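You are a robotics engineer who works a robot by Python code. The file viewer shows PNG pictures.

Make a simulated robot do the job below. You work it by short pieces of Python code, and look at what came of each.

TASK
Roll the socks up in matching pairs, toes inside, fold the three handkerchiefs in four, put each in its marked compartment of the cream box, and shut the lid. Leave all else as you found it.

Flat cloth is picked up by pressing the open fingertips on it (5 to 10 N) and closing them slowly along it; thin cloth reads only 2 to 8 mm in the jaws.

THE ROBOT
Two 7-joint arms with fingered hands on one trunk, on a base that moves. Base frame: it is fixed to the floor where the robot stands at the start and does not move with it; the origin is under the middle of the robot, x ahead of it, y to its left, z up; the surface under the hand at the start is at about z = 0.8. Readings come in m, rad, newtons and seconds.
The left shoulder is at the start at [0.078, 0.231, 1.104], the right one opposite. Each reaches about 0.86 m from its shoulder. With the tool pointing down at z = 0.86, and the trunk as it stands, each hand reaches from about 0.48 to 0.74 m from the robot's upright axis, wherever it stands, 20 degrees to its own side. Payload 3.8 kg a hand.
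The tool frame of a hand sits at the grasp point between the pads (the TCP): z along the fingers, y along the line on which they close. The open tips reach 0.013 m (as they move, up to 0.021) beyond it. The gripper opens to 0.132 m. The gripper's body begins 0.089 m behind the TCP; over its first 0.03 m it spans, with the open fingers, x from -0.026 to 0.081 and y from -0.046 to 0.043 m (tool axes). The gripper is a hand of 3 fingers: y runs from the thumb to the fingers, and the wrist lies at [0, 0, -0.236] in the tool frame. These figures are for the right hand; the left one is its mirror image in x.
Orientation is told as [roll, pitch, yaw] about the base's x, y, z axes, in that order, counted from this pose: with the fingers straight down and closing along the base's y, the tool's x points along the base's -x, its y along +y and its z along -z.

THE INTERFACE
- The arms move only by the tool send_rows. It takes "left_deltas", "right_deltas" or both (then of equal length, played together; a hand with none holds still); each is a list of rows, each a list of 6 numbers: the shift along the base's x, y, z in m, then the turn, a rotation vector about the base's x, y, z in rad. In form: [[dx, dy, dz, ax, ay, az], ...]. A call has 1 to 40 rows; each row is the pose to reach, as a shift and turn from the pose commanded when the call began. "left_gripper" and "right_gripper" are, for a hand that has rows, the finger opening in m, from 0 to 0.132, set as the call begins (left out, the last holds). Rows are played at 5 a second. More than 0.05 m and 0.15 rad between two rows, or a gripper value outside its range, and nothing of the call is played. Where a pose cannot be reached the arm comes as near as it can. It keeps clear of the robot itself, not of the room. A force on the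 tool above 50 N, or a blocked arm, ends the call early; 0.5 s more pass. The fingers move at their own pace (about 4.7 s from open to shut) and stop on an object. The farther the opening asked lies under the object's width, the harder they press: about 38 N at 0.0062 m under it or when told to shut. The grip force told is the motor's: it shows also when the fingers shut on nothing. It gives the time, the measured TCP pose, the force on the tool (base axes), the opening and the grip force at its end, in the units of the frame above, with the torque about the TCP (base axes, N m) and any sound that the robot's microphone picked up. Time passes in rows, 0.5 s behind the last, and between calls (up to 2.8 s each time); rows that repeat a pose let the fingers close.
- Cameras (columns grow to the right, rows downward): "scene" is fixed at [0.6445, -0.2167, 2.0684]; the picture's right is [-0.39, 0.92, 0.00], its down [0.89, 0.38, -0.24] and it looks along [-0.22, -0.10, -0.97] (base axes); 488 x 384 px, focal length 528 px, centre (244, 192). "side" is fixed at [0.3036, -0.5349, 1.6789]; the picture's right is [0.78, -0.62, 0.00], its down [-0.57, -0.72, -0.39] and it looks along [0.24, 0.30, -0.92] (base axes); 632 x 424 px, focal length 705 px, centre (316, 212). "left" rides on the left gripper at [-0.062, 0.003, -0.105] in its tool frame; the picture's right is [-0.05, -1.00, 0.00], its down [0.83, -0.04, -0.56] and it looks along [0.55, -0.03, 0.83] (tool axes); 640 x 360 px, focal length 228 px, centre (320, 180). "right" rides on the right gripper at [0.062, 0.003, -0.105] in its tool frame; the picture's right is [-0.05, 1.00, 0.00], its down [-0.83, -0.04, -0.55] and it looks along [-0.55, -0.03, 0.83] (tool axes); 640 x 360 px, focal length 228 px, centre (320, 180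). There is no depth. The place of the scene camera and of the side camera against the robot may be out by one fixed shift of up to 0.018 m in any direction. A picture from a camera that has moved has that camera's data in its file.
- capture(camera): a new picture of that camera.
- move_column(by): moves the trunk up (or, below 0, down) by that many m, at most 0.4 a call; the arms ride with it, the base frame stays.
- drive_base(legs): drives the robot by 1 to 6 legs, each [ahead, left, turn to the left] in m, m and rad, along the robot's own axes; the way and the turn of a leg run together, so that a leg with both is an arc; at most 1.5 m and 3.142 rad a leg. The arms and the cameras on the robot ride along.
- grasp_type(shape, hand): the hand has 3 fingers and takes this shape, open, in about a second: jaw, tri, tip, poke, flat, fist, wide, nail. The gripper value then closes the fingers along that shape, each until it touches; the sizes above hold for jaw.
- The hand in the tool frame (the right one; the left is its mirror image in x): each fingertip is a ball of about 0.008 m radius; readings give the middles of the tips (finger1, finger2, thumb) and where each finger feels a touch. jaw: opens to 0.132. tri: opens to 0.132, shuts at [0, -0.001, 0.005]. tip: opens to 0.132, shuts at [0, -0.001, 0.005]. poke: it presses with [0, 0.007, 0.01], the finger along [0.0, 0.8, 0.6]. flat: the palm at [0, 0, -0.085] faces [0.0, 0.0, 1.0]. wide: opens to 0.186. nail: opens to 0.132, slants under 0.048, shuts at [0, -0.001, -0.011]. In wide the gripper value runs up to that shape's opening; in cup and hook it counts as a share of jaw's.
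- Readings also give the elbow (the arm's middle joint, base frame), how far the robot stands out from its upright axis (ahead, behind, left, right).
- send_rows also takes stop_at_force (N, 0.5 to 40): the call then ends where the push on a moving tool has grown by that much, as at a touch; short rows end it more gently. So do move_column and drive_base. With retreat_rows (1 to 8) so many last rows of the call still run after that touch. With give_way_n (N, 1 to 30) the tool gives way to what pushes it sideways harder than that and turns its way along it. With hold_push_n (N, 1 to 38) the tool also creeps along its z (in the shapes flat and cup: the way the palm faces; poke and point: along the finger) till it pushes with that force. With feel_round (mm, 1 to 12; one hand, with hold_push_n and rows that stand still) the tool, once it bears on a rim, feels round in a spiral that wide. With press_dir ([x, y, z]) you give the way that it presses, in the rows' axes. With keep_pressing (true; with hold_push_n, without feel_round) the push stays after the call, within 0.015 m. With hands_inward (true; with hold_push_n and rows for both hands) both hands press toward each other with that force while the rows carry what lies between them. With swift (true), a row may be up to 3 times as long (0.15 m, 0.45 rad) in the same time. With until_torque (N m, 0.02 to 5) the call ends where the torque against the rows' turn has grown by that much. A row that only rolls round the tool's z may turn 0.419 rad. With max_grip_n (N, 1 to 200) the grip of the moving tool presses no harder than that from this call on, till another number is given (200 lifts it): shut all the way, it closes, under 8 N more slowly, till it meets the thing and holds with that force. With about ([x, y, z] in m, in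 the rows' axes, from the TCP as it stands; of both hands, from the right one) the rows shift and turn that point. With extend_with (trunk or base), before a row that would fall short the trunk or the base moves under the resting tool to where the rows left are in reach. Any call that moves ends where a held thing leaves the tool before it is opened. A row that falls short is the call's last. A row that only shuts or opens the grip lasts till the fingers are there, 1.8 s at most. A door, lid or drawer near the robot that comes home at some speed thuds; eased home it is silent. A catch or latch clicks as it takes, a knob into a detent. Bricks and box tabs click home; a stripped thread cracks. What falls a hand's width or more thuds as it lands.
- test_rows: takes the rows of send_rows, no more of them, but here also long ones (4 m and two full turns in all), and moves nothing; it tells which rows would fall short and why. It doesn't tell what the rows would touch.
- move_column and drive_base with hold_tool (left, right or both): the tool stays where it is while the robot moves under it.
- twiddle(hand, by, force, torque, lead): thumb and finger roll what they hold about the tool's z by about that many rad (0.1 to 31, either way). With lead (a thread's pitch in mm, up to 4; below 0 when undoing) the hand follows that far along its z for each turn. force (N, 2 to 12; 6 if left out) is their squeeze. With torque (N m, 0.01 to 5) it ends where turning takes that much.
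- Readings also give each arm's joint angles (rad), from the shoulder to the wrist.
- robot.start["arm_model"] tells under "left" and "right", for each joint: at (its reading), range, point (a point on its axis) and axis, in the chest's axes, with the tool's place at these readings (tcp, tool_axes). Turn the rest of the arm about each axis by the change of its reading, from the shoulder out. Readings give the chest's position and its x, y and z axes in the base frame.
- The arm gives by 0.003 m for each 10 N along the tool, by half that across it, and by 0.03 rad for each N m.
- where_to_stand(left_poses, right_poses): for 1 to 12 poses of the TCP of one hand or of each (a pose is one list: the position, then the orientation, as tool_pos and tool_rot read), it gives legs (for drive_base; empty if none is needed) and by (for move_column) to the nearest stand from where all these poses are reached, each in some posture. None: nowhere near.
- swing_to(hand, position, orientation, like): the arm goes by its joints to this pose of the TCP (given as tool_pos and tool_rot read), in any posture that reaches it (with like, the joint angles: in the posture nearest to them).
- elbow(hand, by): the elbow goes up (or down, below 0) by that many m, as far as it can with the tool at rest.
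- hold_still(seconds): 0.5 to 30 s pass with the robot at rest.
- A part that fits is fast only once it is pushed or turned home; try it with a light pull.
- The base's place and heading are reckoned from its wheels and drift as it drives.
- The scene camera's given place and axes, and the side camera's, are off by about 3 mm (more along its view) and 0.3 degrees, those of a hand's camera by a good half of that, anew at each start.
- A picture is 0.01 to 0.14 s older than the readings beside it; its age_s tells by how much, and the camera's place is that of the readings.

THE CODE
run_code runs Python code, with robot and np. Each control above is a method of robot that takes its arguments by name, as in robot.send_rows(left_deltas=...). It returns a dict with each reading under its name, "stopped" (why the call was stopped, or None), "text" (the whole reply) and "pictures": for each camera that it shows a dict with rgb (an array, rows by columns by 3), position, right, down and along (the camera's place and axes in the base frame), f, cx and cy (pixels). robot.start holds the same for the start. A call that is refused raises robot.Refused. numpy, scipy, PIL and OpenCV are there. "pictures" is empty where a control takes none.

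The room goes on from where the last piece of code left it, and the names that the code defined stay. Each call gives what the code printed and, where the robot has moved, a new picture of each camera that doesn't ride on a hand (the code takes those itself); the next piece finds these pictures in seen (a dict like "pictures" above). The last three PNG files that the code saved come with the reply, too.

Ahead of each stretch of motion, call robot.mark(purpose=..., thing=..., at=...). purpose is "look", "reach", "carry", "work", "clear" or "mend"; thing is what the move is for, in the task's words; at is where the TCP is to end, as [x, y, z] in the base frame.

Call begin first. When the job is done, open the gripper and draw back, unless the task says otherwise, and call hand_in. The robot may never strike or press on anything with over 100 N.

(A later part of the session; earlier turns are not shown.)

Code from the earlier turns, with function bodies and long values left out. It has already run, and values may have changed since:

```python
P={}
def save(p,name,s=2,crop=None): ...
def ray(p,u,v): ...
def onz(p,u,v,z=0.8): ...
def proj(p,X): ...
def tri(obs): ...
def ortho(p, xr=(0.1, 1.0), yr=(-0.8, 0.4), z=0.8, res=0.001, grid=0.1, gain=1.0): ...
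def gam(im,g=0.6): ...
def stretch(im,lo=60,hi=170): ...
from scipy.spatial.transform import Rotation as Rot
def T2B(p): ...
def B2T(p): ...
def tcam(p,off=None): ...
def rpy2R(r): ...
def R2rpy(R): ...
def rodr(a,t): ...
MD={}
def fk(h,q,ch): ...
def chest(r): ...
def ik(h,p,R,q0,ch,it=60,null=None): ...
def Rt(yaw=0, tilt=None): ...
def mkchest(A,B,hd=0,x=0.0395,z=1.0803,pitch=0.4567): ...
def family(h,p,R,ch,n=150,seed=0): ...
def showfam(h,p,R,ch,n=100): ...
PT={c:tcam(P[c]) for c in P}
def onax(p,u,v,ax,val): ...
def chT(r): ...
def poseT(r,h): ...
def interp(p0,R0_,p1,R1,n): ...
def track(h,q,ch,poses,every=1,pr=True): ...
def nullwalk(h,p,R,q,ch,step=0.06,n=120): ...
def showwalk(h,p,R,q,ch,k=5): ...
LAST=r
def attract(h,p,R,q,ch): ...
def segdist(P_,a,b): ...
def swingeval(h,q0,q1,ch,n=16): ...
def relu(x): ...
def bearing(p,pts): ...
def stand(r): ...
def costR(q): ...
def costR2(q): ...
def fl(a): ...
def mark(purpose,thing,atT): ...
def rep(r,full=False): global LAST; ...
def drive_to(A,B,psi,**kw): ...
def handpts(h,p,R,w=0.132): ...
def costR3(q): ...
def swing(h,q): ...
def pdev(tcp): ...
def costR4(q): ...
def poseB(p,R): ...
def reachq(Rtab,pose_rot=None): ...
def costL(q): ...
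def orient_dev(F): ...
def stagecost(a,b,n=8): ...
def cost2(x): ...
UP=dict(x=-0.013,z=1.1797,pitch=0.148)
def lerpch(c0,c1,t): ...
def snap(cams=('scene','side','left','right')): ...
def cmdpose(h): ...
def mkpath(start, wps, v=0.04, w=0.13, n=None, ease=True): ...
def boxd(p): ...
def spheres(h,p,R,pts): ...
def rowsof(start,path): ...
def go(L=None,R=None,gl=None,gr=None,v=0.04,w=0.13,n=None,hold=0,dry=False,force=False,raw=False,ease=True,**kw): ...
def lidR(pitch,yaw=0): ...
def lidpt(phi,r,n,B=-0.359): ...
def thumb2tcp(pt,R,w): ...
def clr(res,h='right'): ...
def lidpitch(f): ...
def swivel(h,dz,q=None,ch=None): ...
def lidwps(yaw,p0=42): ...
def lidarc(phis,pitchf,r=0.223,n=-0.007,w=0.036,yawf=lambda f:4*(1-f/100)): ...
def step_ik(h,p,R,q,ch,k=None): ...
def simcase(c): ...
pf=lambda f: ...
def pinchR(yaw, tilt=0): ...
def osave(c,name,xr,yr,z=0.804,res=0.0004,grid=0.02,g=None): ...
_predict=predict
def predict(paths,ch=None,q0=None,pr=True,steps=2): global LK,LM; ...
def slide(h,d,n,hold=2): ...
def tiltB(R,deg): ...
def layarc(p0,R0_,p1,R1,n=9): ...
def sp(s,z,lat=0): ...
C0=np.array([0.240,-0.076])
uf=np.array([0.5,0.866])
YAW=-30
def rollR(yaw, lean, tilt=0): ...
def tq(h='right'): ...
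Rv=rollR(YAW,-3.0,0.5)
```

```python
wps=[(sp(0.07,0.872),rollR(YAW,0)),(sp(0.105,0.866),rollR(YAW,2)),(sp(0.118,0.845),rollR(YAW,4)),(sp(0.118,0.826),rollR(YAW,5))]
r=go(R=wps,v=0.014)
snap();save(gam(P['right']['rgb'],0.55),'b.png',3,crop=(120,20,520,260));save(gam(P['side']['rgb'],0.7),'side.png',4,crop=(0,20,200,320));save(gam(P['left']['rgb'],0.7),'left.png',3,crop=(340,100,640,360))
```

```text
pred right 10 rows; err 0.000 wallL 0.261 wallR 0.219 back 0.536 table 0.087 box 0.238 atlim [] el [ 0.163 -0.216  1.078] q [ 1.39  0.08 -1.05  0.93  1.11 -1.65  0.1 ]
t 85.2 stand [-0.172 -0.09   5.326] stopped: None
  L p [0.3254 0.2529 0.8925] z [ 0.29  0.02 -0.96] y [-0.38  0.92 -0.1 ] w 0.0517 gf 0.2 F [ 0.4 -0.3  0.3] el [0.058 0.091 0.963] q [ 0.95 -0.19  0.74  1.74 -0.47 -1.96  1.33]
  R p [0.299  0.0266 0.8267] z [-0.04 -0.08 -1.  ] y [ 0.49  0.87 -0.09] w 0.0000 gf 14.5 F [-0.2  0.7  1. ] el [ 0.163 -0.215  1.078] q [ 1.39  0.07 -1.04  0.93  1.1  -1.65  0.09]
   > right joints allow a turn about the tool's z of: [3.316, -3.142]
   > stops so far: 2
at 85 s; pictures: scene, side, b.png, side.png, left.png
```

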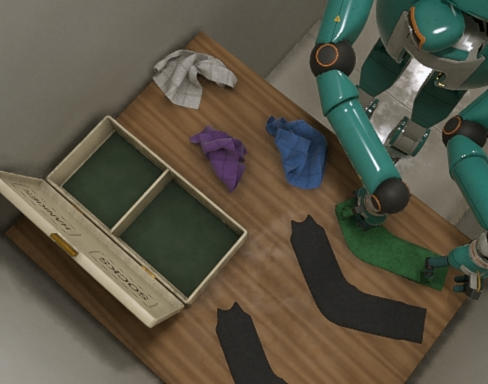

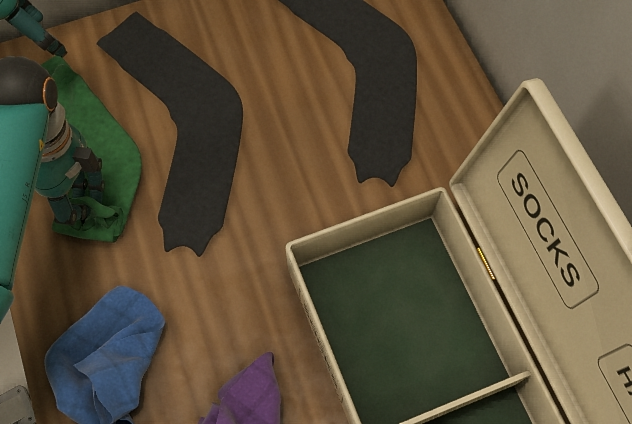

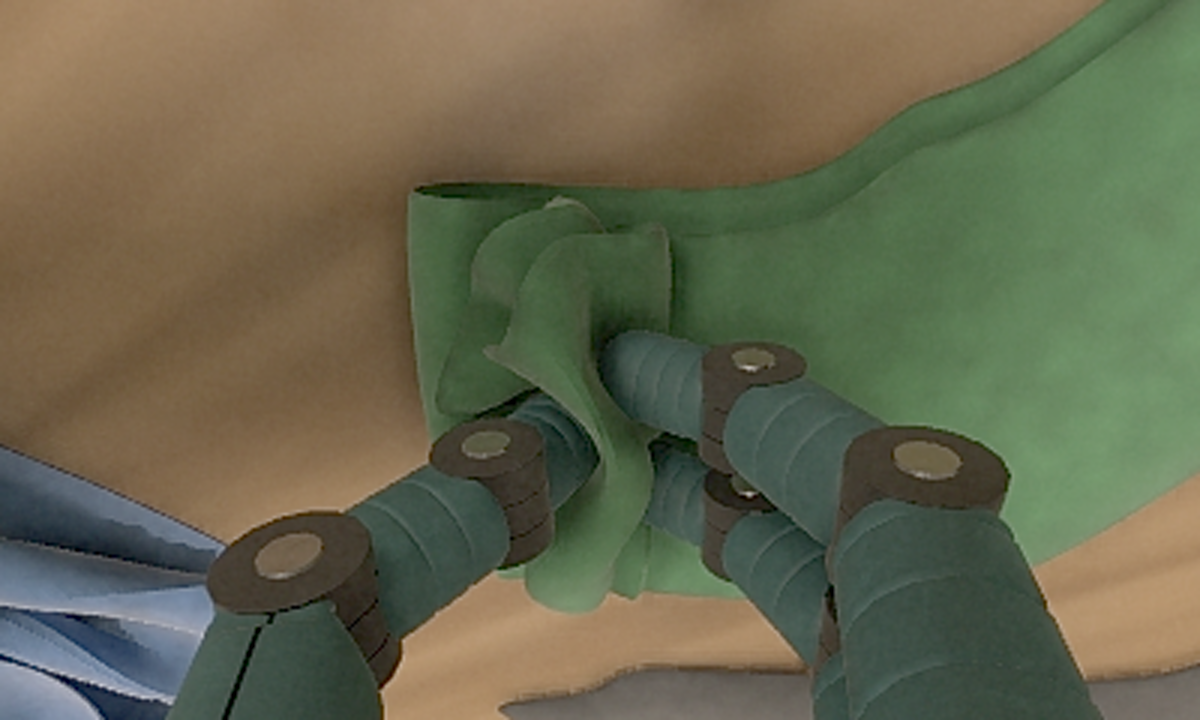

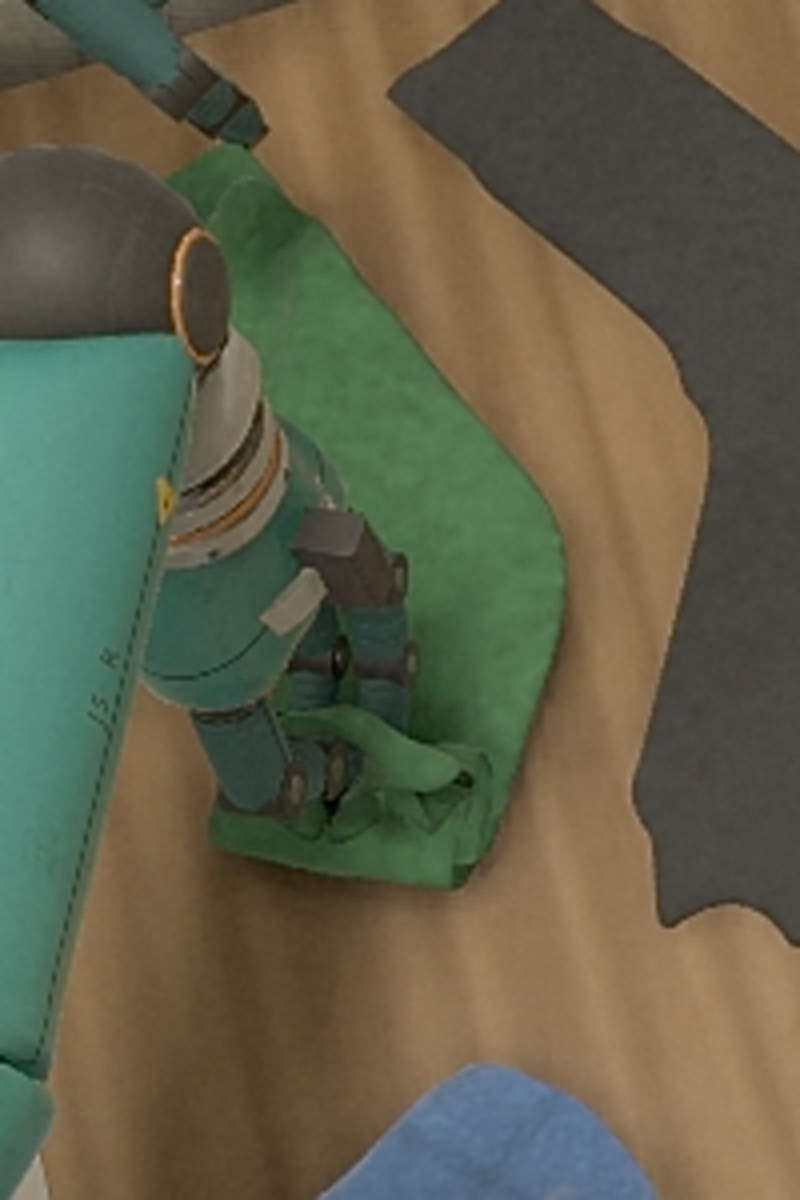

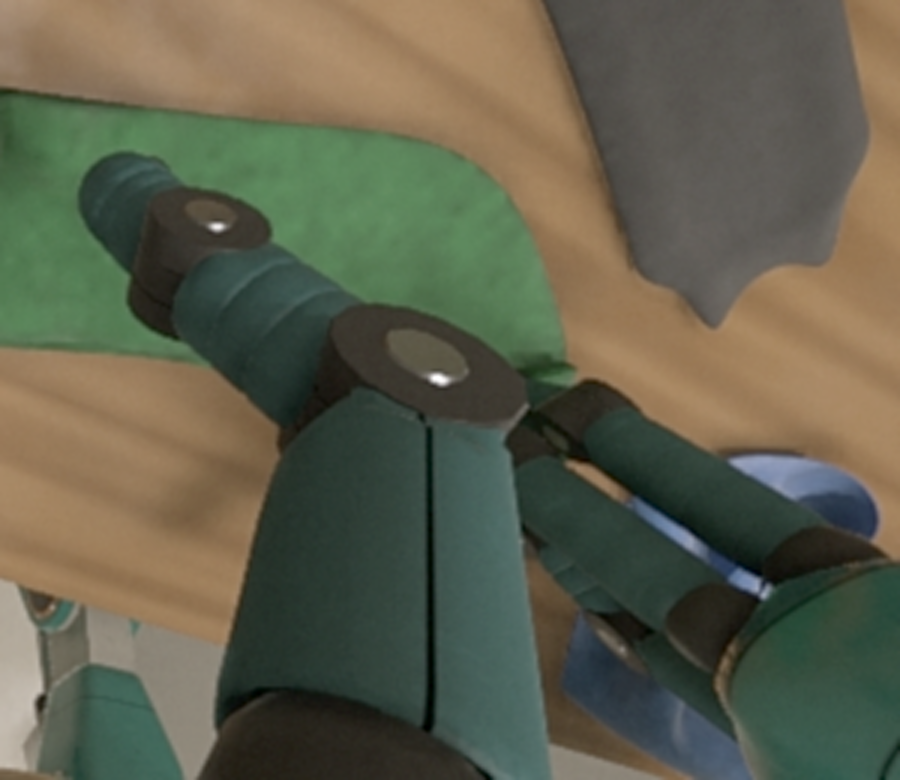

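```python
mark('clear','green socks',sp(0.09,0.86))
Rv=rollR(YAW,4)
path=[(sp(0.118+d,0.8265+z),Rv) for d,z in [(0,0),(0,0),(0.002,0.001),(0.005,0.002),(0.008,0.004),(0.011,0.009),(0.012,0.02),(0.008,0.034),(0.0,0.042)]]
r=go(R=path,raw=True,gr=0.04)
snap();save(gam(P['right']['rgb'],0.55),'b.png',4,crop=(160,20,480,240));save(gam(P['side']['rgb'],0.7),'side.png',5,crop=(0,100,200,300));save(gam(P['scene']['rgb'],0.7),'scene.png',8,crop=(310,170,420,280))
```

```text
pred right 9 rows; err 0.000 wallL 0.254 wallR 0.270 back 0.532 table 0.087 box 0.237 atlim [] el [ 0.172 -0.226  1.093] q [ 1.42  0.12 -1.    1.03  1.13 -1.72  0.14]
t 87.5 stand [-0.172 -0.09   5.326] stopped: None
  L p [0.3255 0.2527 0.8924] z [ 0.29  0.02 -0.96] y [-0.38  0.92 -0.1 ] w 0.0517 gf 0.1 F [ 0.2 -0.4  0.2] el [0.058 0.091 0.963] q [ 0.95 -0.19  0.74  1.74 -0.47 -1.96  1.33]
  R p [0.2988 0.026  0.8691] z [-0.03 -0.06 -1.  ] y [ 0.5   0.86 -0.06] w 0.0411 gf 0.1 F [-0.2  0.1  0.2] el [ 0.172 -0.228  1.091] q [ 1.42  0.12 -1.    1.05  1.12 -1.72  0.16]
   > right joints allow a turn about the tool's z of: [3.142, -3.142]
   > stops so far: 2
at 88 s; pictures: scene, side, b.png, side.png, scene.png
```

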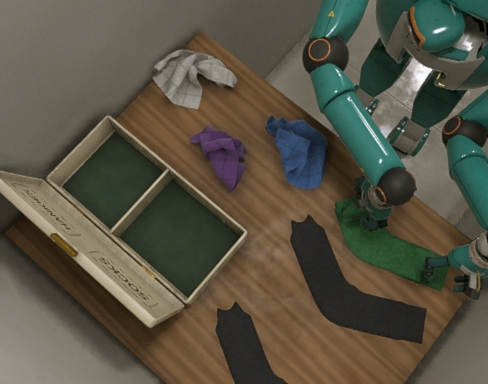

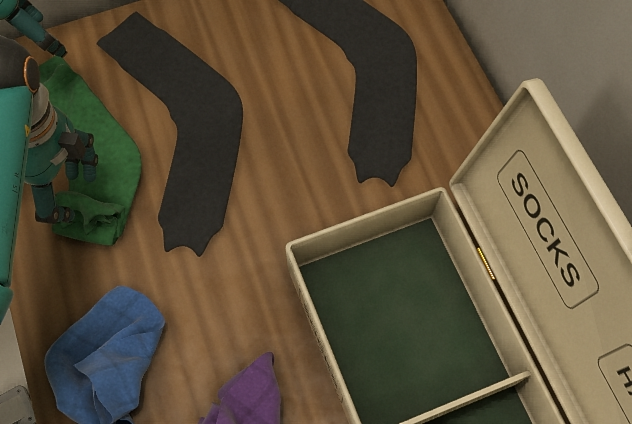

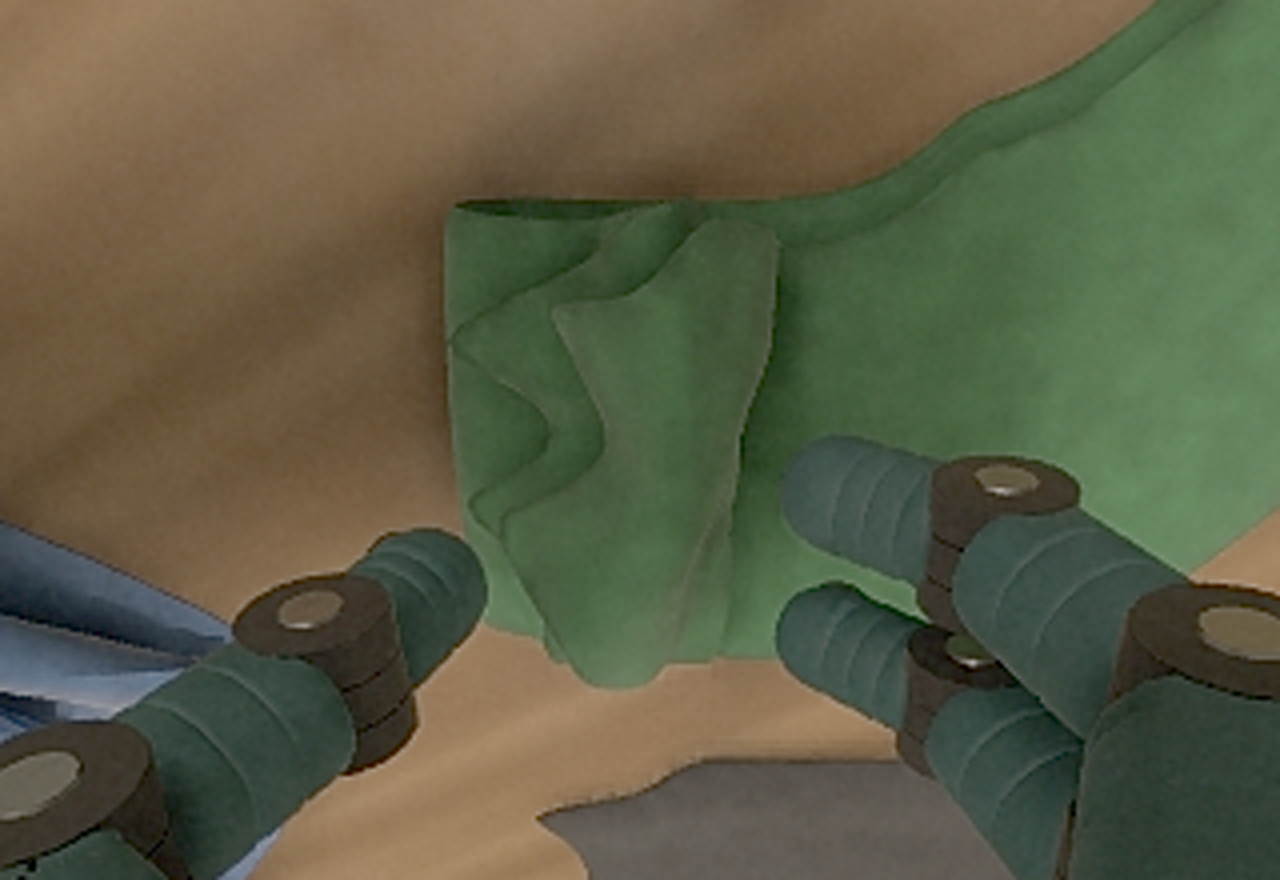

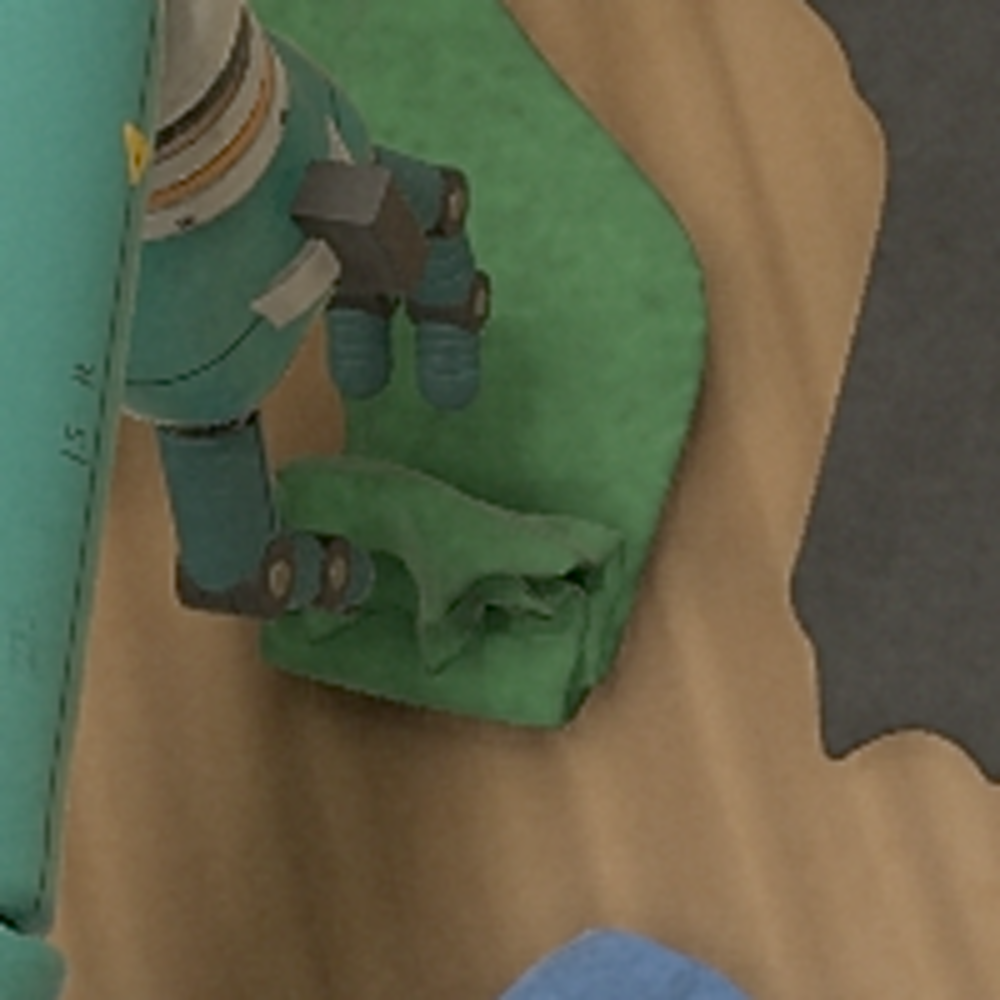

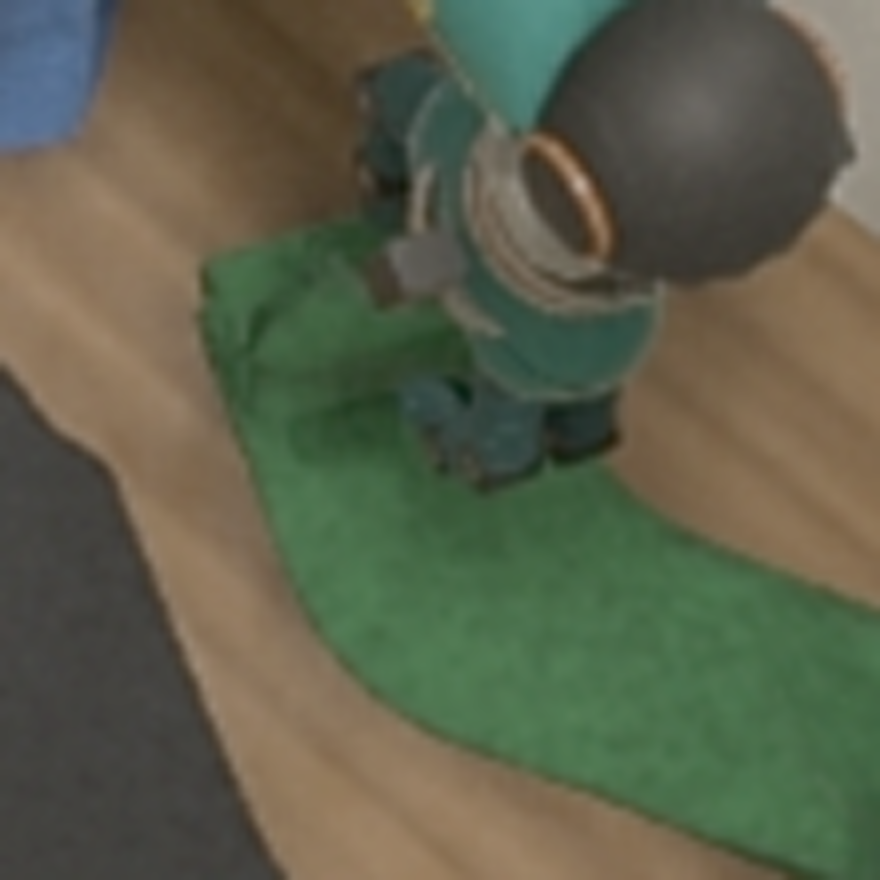

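```python
LK=0.0
def flipposes(c,yaw,l0=-18,l1=48):
    u=np.array([-np.sin(np.radians(yaw)),np.cos(np.radians(yaw))])
    f=lambda s,z:np.r_[np.array(c)+s*u,z]
    return [(f(0,0.85),rollR(yaw,l0)),(f(0,0.818),rollR(yaw,l0)),(f(0.012,0.822),rollR(yaw,0)),(f(0.04,0.865),rollR(yaw,l1/2)),(f(0.08,0.83),rollR(yaw,l1)),(f(0.1,0.86),rollR(yaw,l1-10))]
def evalseq(h,st,seq,q0):
    ch=mkchest(*st,**UP);q,e,pts=ik(h,seq[0][0],seq[0][1],q0,ch,it=100)
    path=mkpath(seq[0],seq[1:]);ok,res=_predict({h:path},ch,{h:q},False,1);o=res[h]
    E=np.array([x[2][3] for x in o]);Q=np.array([x[0] for x in o]);lim=np.minimum(Q-MD[h]['rng'][:,0],MD[h]['rng'][:,1]-Q).min(0)
    return max(x[1] for x in o),E[:,1].min(),E[:,1].max(),E[:,2].min(),lim.min(),lim.argmin()+1,Q[:,3].min(),np.abs(Q[:,5]).max()
seq=flipposes([0.285,0.002],-30)+flipposes([0.31,0.02],-5)+flipposes([0.30,0.02],15)
for st in [(-0.17,-0.09,5),(-0.12,-0.09,0),(-0.12,-0.15,0),(-0.14,-0.12,-10)]:
    for q0 in [[0.9,-0.1,0.3,1.4,-0.3,-1.8,1.5],[0.9,0.3,-0.4,1.4,0.4,-1.8,1.5],[1.2,0.6,-1.0,1.4,0.9,-1.6,1.9]]:
        print('L',st,q0[2],np.round(evalseq('left',st,seq,np.array(q0)),2))
for st in [(-0.05,-0.03,0),(-0.08,-0.03,15),(-0.02,-0.05,10)]:
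    for q0 in [[1.2,0.3,-1,1.4,1,-1.7,0.2],[1.8,0.5,-1.8,1.4,1.6,-1.2,0.2]]:
        print('R',st,q0[2],np.round(evalseq('right',st,seq,np.array(q0)),2))
```

```text
L (-0.17, -0.09, 5) 0.3 [ 0.06 -0.05  0.12  0.93  0.02  2.    0.61  1.99]
L (-0.17, -0.09, 5) -0.4 [0.   0.18 0.36 0.94 0.02 6.   0.6  1.99]
L (-0.17, -0.09, 5) -1.0 [0.   0.19 0.39 0.98 0.12 6.   0.61 1.88]
L (-0.12, -0.09, 0) 0.3 [ 0.1  -0.07  0.06  0.9   0.02  2.    1.11  1.99]
L (-0.12, -0.09, 0) -0.4 [0.01 0.22 0.41 0.97 0.02 6.   1.2  1.99]
L (-0.12, -0.09, 0) -1.0 [0.01 0.22 0.41 0.97 0.02 6.   1.2  1.99]
L (-0.12, -0.15, 0) 0.3 [ 0.07 -0.13  0.05  0.9   0.02  2.    1.13  1.99]
L (-0.12, -0.15, 0) -0.4 [0.   0.21 0.39 1.01 0.03 7.   1.13 1.95]
L (-0.12, -0.15, 0) -1.0 [0.   0.21 0.39 1.02 0.02 7.   1.13 1.93]
L (-0.14, -0.12, -10) 0.3 [ 0.06 -0.15  0.05  0.9   0.02  2.    1.29  1.99]
L (-0.14, -0.12, -10) -0.4 [0.01 0.22 0.39 0.98 0.02 6.   1.28 1.99]
L (-0.14, -0.12, -10) -1.0 [0.01 0.22 0.39 0.98 0.02 6.   1.28 1.99]
R (-0.05, -0.03, 0) -1 [ 0.05 -0.35 -0.03  0.98  0.02  2.    0.28  1.99]
R (-0.05, -0.03, 0) -1.8 [ 0.05 -0.35 -0.03  1.08  0.02  2.    0.28  1.99]
R (-0.08, -0.03, 15) -1 [ 0.19 -0.35  0.02  0.99  0.02  4.    0.05  1.99]
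R (-0.08, -0.03, 15) -1.8 [ 0.19 -0.3   0.02  1.07  0.02  4.    0.05  1.99]
R (-0.02, -0.05, 10) -1 [ 0.21 -0.35 -0.02  0.97  0.02  4.    0.05  1.99]
R (-0.02, -0.05, 10) -1.8 [ 0.21 -0.34 -0.02  1.1   0.02  4.    0.05  1.99]
at 88 s; pictures: none, as the robot has not moved
```

```python
def walkinfo(h,p,R,st,q0):
    w=nullwalk(h,p,R,np.array(q0),mkchest(*st,**UP))
    if not w: return 'none'
    E=np.array([x[1][3] for x in w]);Q=np.array([x[0] for x in w]);i=E[:,2].argmin()
    return 'B %.2f..%.2f  lowest %s q6 %.2f q4 %.2f q7 %.2f'%(E[:,1].min(),E[:,1].max(),E[i].round(2),Q[i,5],Q[i,3],Q[i,6])
q0=[0.9,0.2,-0.2,1.4,0.2,-1.8,1.5]
for st in [(-0.172,-0.09,5.3),(-0.172,-0.15,0),(-0.2,-0.15,0)]:
    print(st)
    for p,yaw,lean,tilt in [([0.285,0.002,0.818],-30,-15,0),([0.29,0.012,0.82],-30,0,0),([0.305,0.04,0.865],-18,18,0),([0.305,0.04,0.865],-18,18,10),([0.325,0.075,0.83],-5,35,0),([0.325,0.075,0.83],-5,45,0),([0.325,0.075,0.83],-5,45,8),([0.32,0.05,0.82],-5,-15,0),([0.31,0.05,0.83],15,45,0)]:
        print('  ',p,yaw,lean,tilt,walkinfo('left',p,rollR(yaw,lean,tilt),st,q0))
```

```text
(-0.172, -0.09, 5.3)
   [0.285, 0.002, 0.818] -30 -15 0 B 0.05..0.22  lowest [0.08 0.18 0.98] q6 -1.98 q4 1.53 q7 1.96
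   [0.29, 0.012, 0.82] -30 0 0 B 0.11..0.26  lowest [0.06 0.18 0.96] q6 -1.98 q4 1.48 q7 1.75
   [0.305, 0.04, 0.865] -18 18 0 B 0.21..0.31  lowest [0.07 0.22 0.98] q6 -1.98 q4 1.42 q7 1.85
   [0.305, 0.04, 0.865] -18 18 10 B 0.19..0.34  lowest [0.04 0.19 0.94] q6 -1.98 q4 1.62 q7 1.76
   [0.325, 0.075, 0.83] -5 35 0 B 0.17..0.34  lowest [0.05 0.17 0.95] q6 -1.99 q4 1.26 q7 1.61
   [0.325, 0.075, 0.83] -5 45 0 B 0.18..0.34  lowest [0.05 0.19 0.95] q6 -1.94 q4 1.16 q7 1.58
   [0.325, 0.075, 0.83] -5 45 8 B 0.14..0.37  lowest [0.02 0.19 0.92] q6 -1.86 q4 1.34 q7 1.63
   [0.32, 0.05, 0.82] -5 -15 0 B 0.09..0.22  lowest [0.09 0.18 1.  ] q6 -1.98 q4 1.31 q7 2.21
   [0.31, 0.05, 0.83] 15 45 0 B 0.09..0.38  lowest [-0.01  0.18  0.9 ] q6 -1.78 q4 1.56 q7 1.98
(-0.172, -0.15, 0)
   [0.285, 0.002, 0.818] -30 -15 0 B 0.05..0.22  lowest [0.09 0.19 0.98] q6 -1.97 q4 1.73 q7 2.00
   [0.29, 0.012, 0.82] -30 0 0 B 0.11..0.25  lowest [0.07 0.18 0.96] q6 -1.98 q4 1.65 q7 1.77
   [0.305, 0.04, 0.865] -18 18 0 B 0.19..0.30  lowest [0.07 0.21 0.98] q6 -1.97 q4 1.54 q7 1.85
   [0.305, 0.04, 0.865] -18 18 10 B 0.19..0.32  lowest [0.04 0.19 0.94] q6 -1.99 q4 1.71 q7 1.76
   [0.325, 0.075, 0.83] -5 35 0 B 0.18..0.32  lowest [0.05 0.18 0.94] q6 -1.98 q4 1.32 q7 1.65
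   [0.325, 0.075, 0.83] -5 45 0 B 0.18..0.32  lowest [0.05 0.18 0.94] q6 -1.98 q4 1.21 q7 1.57
   [0.325, 0.075, 0.83] -5 45 8 B 0.15..0.34  lowest [0.03 0.15 0.92] q6 -1.97 q4 1.38 q7 1.55
   [0.32, 0.05, 0.82] -5 -15 0 B 0.08..0.22  lowest [0.1  0.19 0.99] q6 -1.99 q4 1.51 q7 2.23
   [0.31, 0.05, 0.83] 15 45 0 B 0.11..0.35  lowest [-0.    0.14  0.89] q6 -1.89 q4 1.61 q7 1.89
(-0.2, -0.15, 0)
   [0.285, 0.002, 0.818] -30 -15 0 B 0.06..0.21  lowest [0.06 0.16 0.97] q6 -1.99 q4 1.61 q7 1.84
   [0.29, 0.012, 0.82] -30 0 0 B 0.11..0.24  lowest [0.05 0.16 0.96] q6 -1.99 q4 1.52 q7 1.65
   [0.305, 0.04, 0.865] -18 18 0 B 0.19..0.28  lowest [0.06 0.19 0.98] q6 -1.98 q4 1.40 q7 1.75
   [0.305, 0.04, 0.865] -18 18 10 B 0.17..0.31  lowest [0.03 0.17 0.94] q6 -1.98 q4 1.59 q7 1.68
   [0.325, 0.075, 0.83] -5 35 0 B 0.15..0.30  lowest [0.05 0.15 0.96] q6 -1.99 q4 1.16 q7 1.53
   [0.325, 0.075, 0.83] -5 45 0 B 0.16..0.29  lowest [0.05 0.16 0.96] q6 -1.98 q4 1.03 q7 1.45
   [0.325, 0.075, 0.83] -5 45 8 B 0.13..0.32  lowest [0.03 0.16 0.94] q6 -1.91 q4 1.23 q7 1.52
   [0.32, 0.05, 0.82] -5 -15 0 B 0.08..0.21  lowest [0.08 0.16 0.99] q6 -1.98 q4 1.37 q7 2.09
   [0.31, 0.05, 0.83] 15 45 0 B 0.09..0.34  lowest [-0.01  0.14  0.91] q6 -1.84 q4 1.48 q7 1.87
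at 88 s; pictures: none, as the robot has not moved
```

```python
def uv(yaw): return np.array([-np.sin(np.radians(yaw)),np.cos(np.radians(yaw))])
def sl(p): d=np.array(p[:2])-C0;return np.round([d@uf,d@np.array([uf[1],-uf[0]])],4)
for n,u,v,z in [('nose near',160+452/4,20+207/4,0.806),('nose far',160+485/4,20+625/4,0.806),('front near',160+778/4,20+240/4,0.81),('front far',160+720/4,20+655/4,0.808),('inner corner',160+860/4,20+186/4,0.80)]:
    print(n,sl(onz(PT['right'],u,v,z)))
wR=[(sp(0.07,0.91),rollR(YAW,-5,5)),([0.33,-0.2,0.98],Rt(-50,[0,-25,0])),([0.38,-0.31,1.0],Rt(-60,[0,-40,0]))]
wL=[([0.36,0.2,0.93],Rt(10,[0,-32,0])),([0.34,0.08,0.92],Rt(-20,[0,-25,0])),(sp(0.09,0.865),rollR(YAW,-12,3))]
res=go(L=wL,R=wR,dry=True)
for h in res:
    for o in res[h][::2]: print(h,o[2][3].round(3),o[0].round(2),round(o[1],3))
```

```text
nose near [ 0.083  -0.0382]
nose far [0.0757 0.0464]
front near [ 0.1378 -0.0313]
front far [0.1277 0.0538]
inner corner [ 0.152  -0.0374]
 pred left 11 rows; err 0.023 wallL 0.065 wallR 0.517 back 0.517 table 0.123 box 0.213 atlim [np.int64(2), np.int64(6)] el [-0.006  0.022  0.937] q [ 0.73 -0.38 -0.04  1.59 -0.51 -1.99  1.12]
 pred right 11 rows; err 0.000 wallL 0.283 wallR -0.027 back 0.544 table 0.143 box 0.242 atlim [] el [ 0.084 -0.562  1.109] q [ 0.92  1.14 -0.6   2.12  0.81 -1.52  0.56]
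 pred arms apart 0.071
   alt left elbow B range 0.022 0.08 end [-0.006  0.022  0.937] ok False
   alt right elbow B range -0.57 -0.255 end [ 0.085 -0.57   1.142] ok False
 test: ["left hand would fall short: row 9, 10, 11 (row 9: the arm would meet the robot's body; short by 0.022 m and 0.087 rad; the last pose is in reach with the trunk moved by -0.15 m; with extend_with the robot looks for a place from which the rows are in reach)"]
left [0.058 0.086 0.964] [ 0.96 -0.2   0.72  1.76 -0.45 -1.94  1.31] 0.0
left [0.043 0.061 0.958] [ 0.92 -0.28  0.64  1.86 -0.37 -1.83  1.22] 0.0
left [0.03  0.043 0.954] [ 0.88 -0.34  0.5   1.87 -0.4  -1.85  1.1 ] 0.0
left [0.015 0.028 0.949] [ 0.83 -0.38  0.32  1.85 -0.45 -1.89  1.01] 0.0
left [0.009 0.023 0.947] [ 0.8  -0.38  0.12  1.72 -0.5  -1.99  1.05] 0.005
left [-0.006  0.022  0.937] [ 0.73 -0.38 -0.04  1.59 -0.51 -1.99  1.12] 0.023
right [ 0.177 -0.255  1.085] [ 1.38  0.2  -0.99  1.24  1.11 -1.75  0.24] 0.0
right [ 0.183 -0.337  1.081] [ 1.29  0.44 -0.93  1.72  1.06 -1.82  0.46] 0.0
right [ 0.177 -0.402  1.089] [ 1.24  0.63 -0.86  1.92  1.02 -1.84  0.54] 0.0
right [ 0.157 -0.462  1.098] [ 1.17  0.82 -0.78  2.03  0.98 -1.82  0.57] 0.0
right [ 0.119 -0.525  1.104] [ 1.04  1.01 -0.68  2.11  0.89 -1.68  0.57] 0.0
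right [ 0.084 -0.562  1.109] [ 0.92  1.14 -0.6   2.12  0.81 -1.52  0.56] 0.0
at 88 s; pictures: scene, side
```

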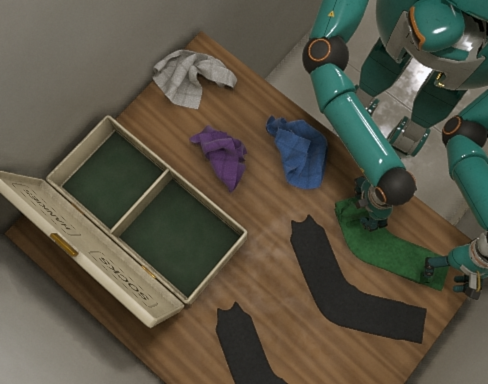

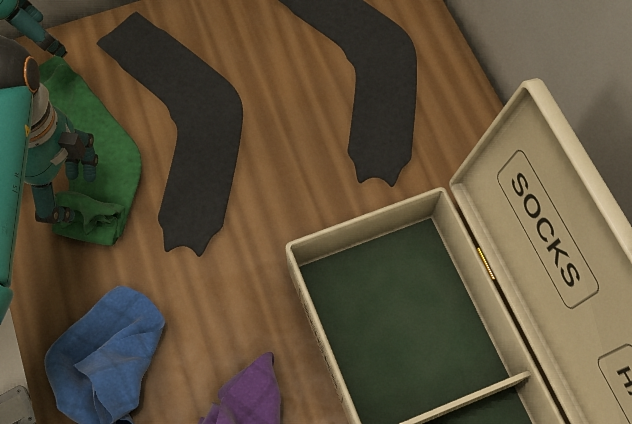

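```python
def posture(h,p,R,elB=None,q0=None,ch=None,score=None):
    ch=chT(LAST) if ch is None else ch
    q0=np.array([0.9,0.2,-0.2,1.4,0.2,-1.6,1.5 if h=='left' else 0.]) if q0 is None else np.array(q0)
    w=nullwalk(h,np.array(p,float),R,q0,ch,step=0.03,n=200)
    if not w: return None
    f=score or (lambda q,pts:abs(pts[3][1]-elB)+0.3*pts[3][2])
    return min(w,key=lambda a:f(*a))[0]
def showswing(h,q1,n=9):
    q0=np.array(LAST[h+'_joint angles']);tcp,el,wr,dev,sink,F=swingeval(h,q0,q1,chT(LAST),n)
    Sp=[spheres(h,f[0],f[1],f[2]) for f in F];o='left' if h=='right' else 'right';fo=fk(o,np.array(LAST[o+'_joint angles']),chT(LAST));So=spheres(o,*fo[:3])
    ap=min((np.linalg.norm(s[0][:,None]-So[0][None],axis=-1)-s[1][:,None]-So[1][None]).min() for s in Sp)
    print(h,q1.round(2),'dev %.3f sink %.3f apart %.3f box %.3f'%(dev,sink,ap,min((boxd(s[0])-s[1]).min() for s in Sp)));print(np.c_[tcp,el,wr].round(3))
qRp=posture('right',[0.41,-0.25,1.0],Rt(-50,[0,-42,0]),-0.39);showswing('right',qRp)
qLp=posture('left',sp(0.092,0.865),rollR(YAW,-12,0),0.205);showswing('left',qLp)
```

```text
right [ 0.8   0.39 -0.14  1.99  0.21 -1.87 -0.18] dev 0.040 sink 0.000 apart 0.077 box 0.194
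[[ 0.298  0.026  0.869  0.172 -0.228  1.091  0.305  0.039  1.104]
 [ 0.307  0.021  0.876  0.17  -0.247  1.072  0.302  0.019  1.113]
 [ 0.321  0.01   0.888  0.167 -0.266  1.054  0.3   -0.008  1.123]
 [ 0.34  -0.009  0.903  0.161 -0.286  1.035  0.299 -0.04   1.134]
 [ 0.36  -0.038  0.92   0.153 -0.306  1.018  0.297 -0.077  1.145]
 [ 0.38  -0.077  0.939  0.143 -0.327  1.001  0.292 -0.118  1.154]
 [ 0.398 -0.126  0.958  0.131 -0.348  0.986  0.284 -0.162  1.163]
 [ 0.408 -0.184  0.979  0.116 -0.368  0.972  0.271 -0.206  1.17 ]
 [ 0.41  -0.25   1.     0.1   -0.389  0.959  0.252 -0.25   1.176]]
left [ 1.11  0.33 -0.83  1.58  0.78 -1.99  2.06] dev 0.165 sink 0.000 apart -0.064 box 0.207
[[ 3.250e-01  2.540e-01  8.920e-01  5.800e-02  9.100e-02  9.630e-01
   2.580e-01  2.490e-01  1.119e+00]
 [ 3.690e-01  2.150e-01  9.440e-01  6.800e-02  1.050e-01  9.700e-01
   2.730e-01  2.110e-01  1.160e+00]
 [ 3.950e-01  1.650e-01  9.820e-01  7.700e-02  1.190e-01  9.780e-01
   2.820e-01  1.670e-01  1.190e+00]
 [ 4.040e-01  1.120e-01  1.002e+00  8.400e-02  1.320e-01  9.860e-01
   2.860e-01  1.210e-01  1.206e+00]
 [ 4.000e-01  6.200e-02  1.003e+00  9.100e-02  1.460e-01  9.930e-01
   2.850e-01  7.500e-02  1.209e+00]
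 [ 3.830e-01  2.100e-02  9.850e-01  9.600e-02  1.600e-01  1.000e+00
   2.810e-01  3.400e-02  1.198e+00]
 [ 3.570e-01 -4.000e-03  9.530e-01  1.000e-01  1.740e-01  1.007e+00
   2.760e-01 -1.000e-03  1.174e+00]
 [ 3.240e-01 -1.000e-02  9.100e-01  1.030e-01  1.890e-01  1.014e+00
   2.690e-01 -2.600e-02  1.140e+00]
 [ 2.860e-01  4.000e-03  8.650e-01  1.040e-01  2.040e-01  1.021e+00
   2.610e-01 -3.900e-02  1.096e+00]]
at 88 s; pictures: none, as the robot has not moved
```

```python
mark('clear','green socks',[0.41,-0.25,1.0])
try: swing('right',qRp)
except robot.Refused as e: print('refused',e)
for p,R,eb in [([0.42,0.13,0.95],Rt(-10,[0,-38,0]),0.23),([0.44,0.1,0.96],Rt(-15,[0,-42,0]),0.22),([0.42,0.1,0.95],Rt(-20,[0,-35,0]),0.23)]:
    qLp=posture('left',p,R,eb);showswing('left',qLp,5)
    ok,res=predict({'left':mkpath((np.array(p),R),[(sp(0.092,0.865),rollR(YAW,-12,0)),(sp(0.092,0.825),rollR(YAW,-12,0))])},q0={'left':qLp})
```

```text
t 89.8 stand [-0.172 -0.09   5.326] stopped: None
  L p [0.3255 0.253  0.8924] z [ 0.29  0.02 -0.96] y [-0.38  0.92 -0.1 ] w 0.0517 gf 0.0 F [ 0.8 -0.2  0. ] el [0.058 0.091 0.962] q [ 0.96 -0.19  0.74  1.74 -0.47 -1.97  1.33]
  R p [ 0.4104 -0.2504  1.0002] z [ 0.67  0.   -0.74] y [0.57 0.64 0.52] w 0.0411 gf 0.0 F [-1.4  0.2 -0.1] el [ 0.114 -0.455  1.005] q [ 0.86  0.65 -0.35  2.    0.44 -1.77  0.1 ]
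   > stops so far: 2
left [ 0.85  0.32 -0.19  1.72  0.28 -1.67  1.77] dev 0.072 sink 0.000 apart 0.265 box 0.307
[[0.326 0.253 0.893 0.059 0.091 0.962 0.258 0.249 1.12 ]
 [0.377 0.248 0.947 0.063 0.126 0.96  0.267 0.226 1.155]
 [0.411 0.218 0.98  0.064 0.162 0.96  0.273 0.194 1.17 ]
 [0.426 0.174 0.982 0.06  0.197 0.96  0.276 0.16  1.164]
 [0.42  0.13  0.95  0.053 0.231 0.963 0.275 0.13  1.136]]
 pred left 9 rows; err 0.000 wallL 0.059 wallR 0.511 back 0.485 table 0.084 box 0.195 atlim [np.int64(6)] el [0.096 0.205 1.006] q [ 1.07  0.33 -0.88  1.53  0.74 -1.9   2.05]
   alt left elbow B range 0.208 0.23 end [0.114 0.221 1.043] ok True
left [ 0.89  0.3  -0.26  1.68  0.24 -1.59  1.74] dev 0.077 sink 0.000 apart 0.235 box 0.279
[[0.326 0.253 0.893 0.059 0.091 0.962 0.258 0.249 1.12 ]
 [0.385 0.242 0.952 0.065 0.123 0.963 0.272 0.217 1.158]
 [0.424 0.204 0.99  0.068 0.156 0.964 0.28  0.177 1.175]
 [0.443 0.151 0.994 0.068 0.188 0.967 0.283 0.135 1.167]
 [0.44  0.1   0.96  0.064 0.22  0.97  0.282 0.1   1.136]]
 pred left 9 rows; err 0.000 wallL 0.064 wallR 0.511 back 0.476 table 0.084 box 0.195 atlim [np.int64(6)] el [0.096 0.205 1.006] q [ 1.07  0.33 -0.88  1.53  0.74 -1.9   2.05]
   alt left elbow B range 0.199 0.226 end [0.113 0.221 1.042] ok True
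left [ 0.92  0.34 -0.29  1.67  0.33 -1.7   1.7 ] dev 0.081 sink 0.000 apart 0.236 box 0.283
[[0.326 0.253 0.893 0.059 0.091 0.962 0.258 0.249 1.12 ]
 [0.384 0.236 0.956 0.068 0.126 0.965 0.272 0.216 1.163]
 [0.419 0.195 0.992 0.072 0.16  0.969 0.281 0.175 1.183]
 [0.431 0.143 0.991 0.073 0.195 0.974 0.285 0.133 1.176]
 [0.42  0.1   0.95  0.07  0.229 0.98  0.284 0.1   1.144]]
 pred left 8 rows; err 0.000 wallL 0.064 wallR 0.511 back 0.482 table 0.084 box 0.195 atlim [np.int64(6)] el [0.096 0.205 1.006] q [ 1.07  0.33 -0.88  1.53  0.74 -1.9   2.05]
   alt left elbow B range 0.208 0.226 end [0.112 0.22  1.039] ok True
at 90 s; pictures: scene, side
```

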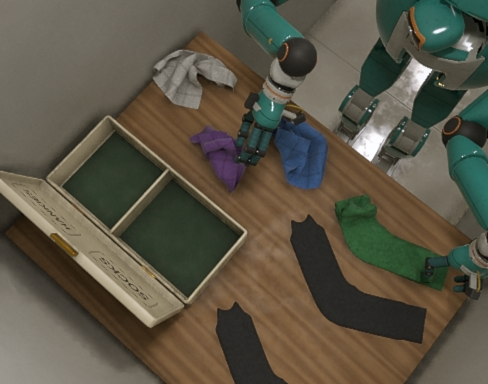

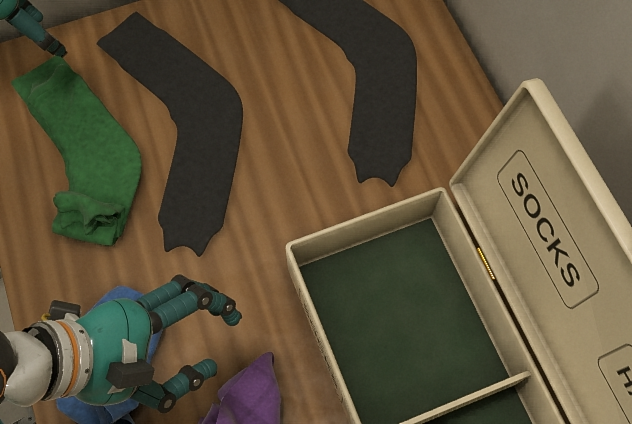

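```python
def lowest(h,q,ch=None):
    ch=chT(LAST) if ch is None else ch
    p,R,pts,_=fk(h,q,ch);s,e,w=pts[1],pts[3],pts[5];a=(w-s)/np.linalg.norm(w-s)
    v=(e-s)-((e-s)@a)*a;dn=np.array([0,0,-1.]);dn-=dn@a*a;dn/=np.linalg.norm(dn);side=np.cross(a,dn)
    return np.degrees(np.arctan2(v@side,v@dn))*(1 if h=='left' else -1)
print('now',lowest('left',np.array(LAST['left_joint angles'])),lowest('right',np.array(LAST['right_joint angles'])))
LK=0
for p,R in [([0.44,0.08,0.93],Rt(24,[0,-42,0])),([0.44,0.08,0.93],Rt(60,[0,-42,0])),([0.44,0.02,0.93],Rt(30,[0,-42,0])),([0.44,0.08,0.90],Rt(30,[0,-50,0])),([0.42,-0.05,0.9],Rt(10,[-20,-42,0])),([0.40,0.0,0.88],Rt(20,[-15,-35,0]))]:
    ok,res=_predict({'left':mkpath(poseT(LAST,'left'),[(np.array(p),R)])},pr=False);o=res['left'][-1];print(p,o[0].round(2),o[2][3].round(3),round(lowest('left',o[0]),1))
```

```text
now -30.35110954152109 44.98058080611136
[0.44, 0.08, 0.93] [ 0.89 -0.38  0.38  1.64 -0.39 -1.46  1.77] [0.027 0.026 0.959] -26.7
[0.44, 0.08, 0.93] [ 0.89 -0.38  0.38  1.64 -0.39 -1.46  2.4 ] [0.027 0.027 0.959] -26.7
[0.44, 0.02, 0.93] [ 0.86 -0.38  0.2   1.58 -0.41 -1.45  2.06] [0.022 0.023 0.957] -20.5
[0.44, 0.08, 0.9] [ 0.71 -0.38  0.29  1.68 -0.31 -1.23  1.88] [-0.009  0.032  0.929] -25.8
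[0.42, -0.05, 0.9] [ 0.73 -0.38  0.14  1.61 -0.07 -1.37  1.78] [-0.005  0.027  0.934] -21.0
[0.4, 0.0, 0.88] [ 0.75 -0.38  0.24  1.65 -0.14 -1.53  1.85] [-0.001  0.029  0.935] -23.9
at 90 s; pictures: none, as the robot has not moved
```

```python
snap(['scene','side','left','right'])
save(P['scene'],'a.png',2)
save(P['side'],'b.png',2)
save(P['left'],'c.png',2)
```

```text
at 90 s; pictures: a.png, b.png, c.png
```

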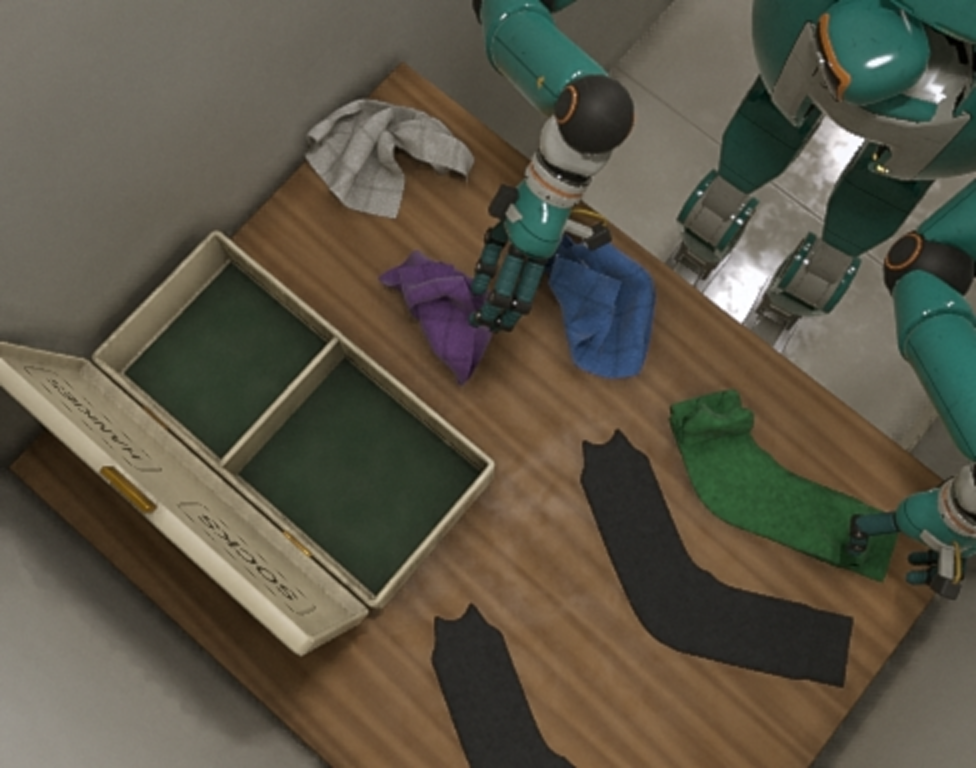

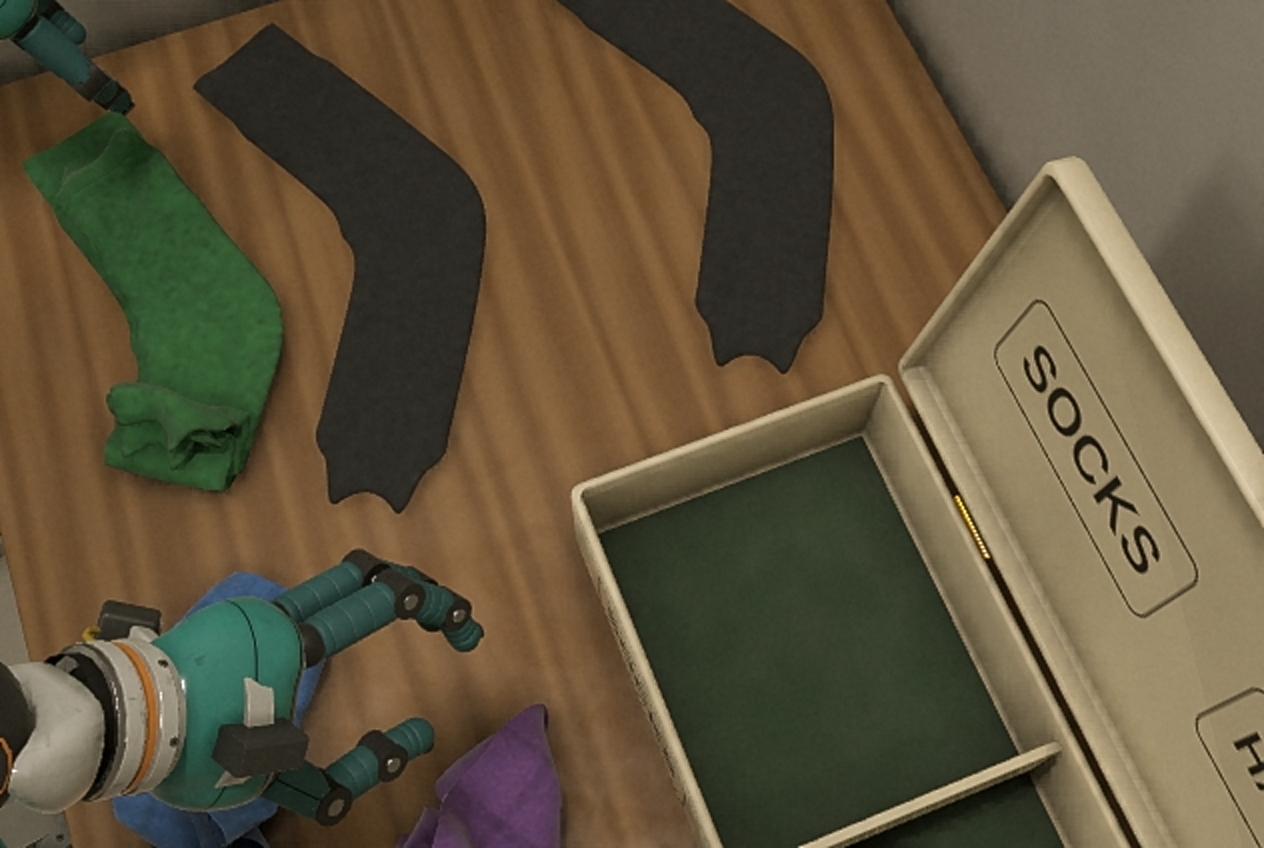

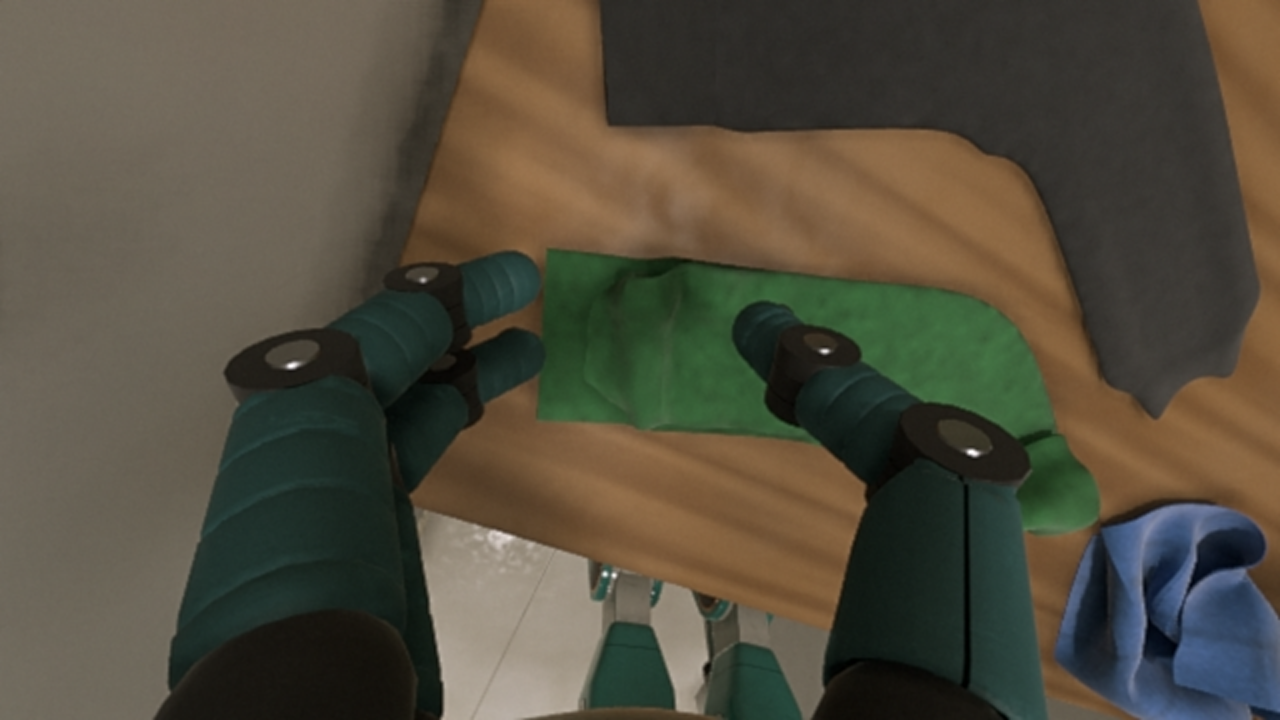

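```python
print(MD['left']['rng'].round(2)); print(MD['right']['rng'].round(2))
osave('side','a.png',(0.2,0.46),(-0.08,0.34),z=0.81,res=0.0004)
```

```text
[[-1.15  2.97]
 [-0.4   2.57]
 [-2.57  2.57]
 [ 0.03  2.51]
 [-2.86  2.86]
 [-2.01  2.01]
 [-3.    3.  ]]
[[-1.15  2.97]
 [-0.4   2.57]
 [-2.57  2.57]
 [ 0.03  2.51]
 [-2.86  2.86]
 [-2.01  2.01]
 [-3.    3.  ]]
at 90 s; pictures: a.png
```

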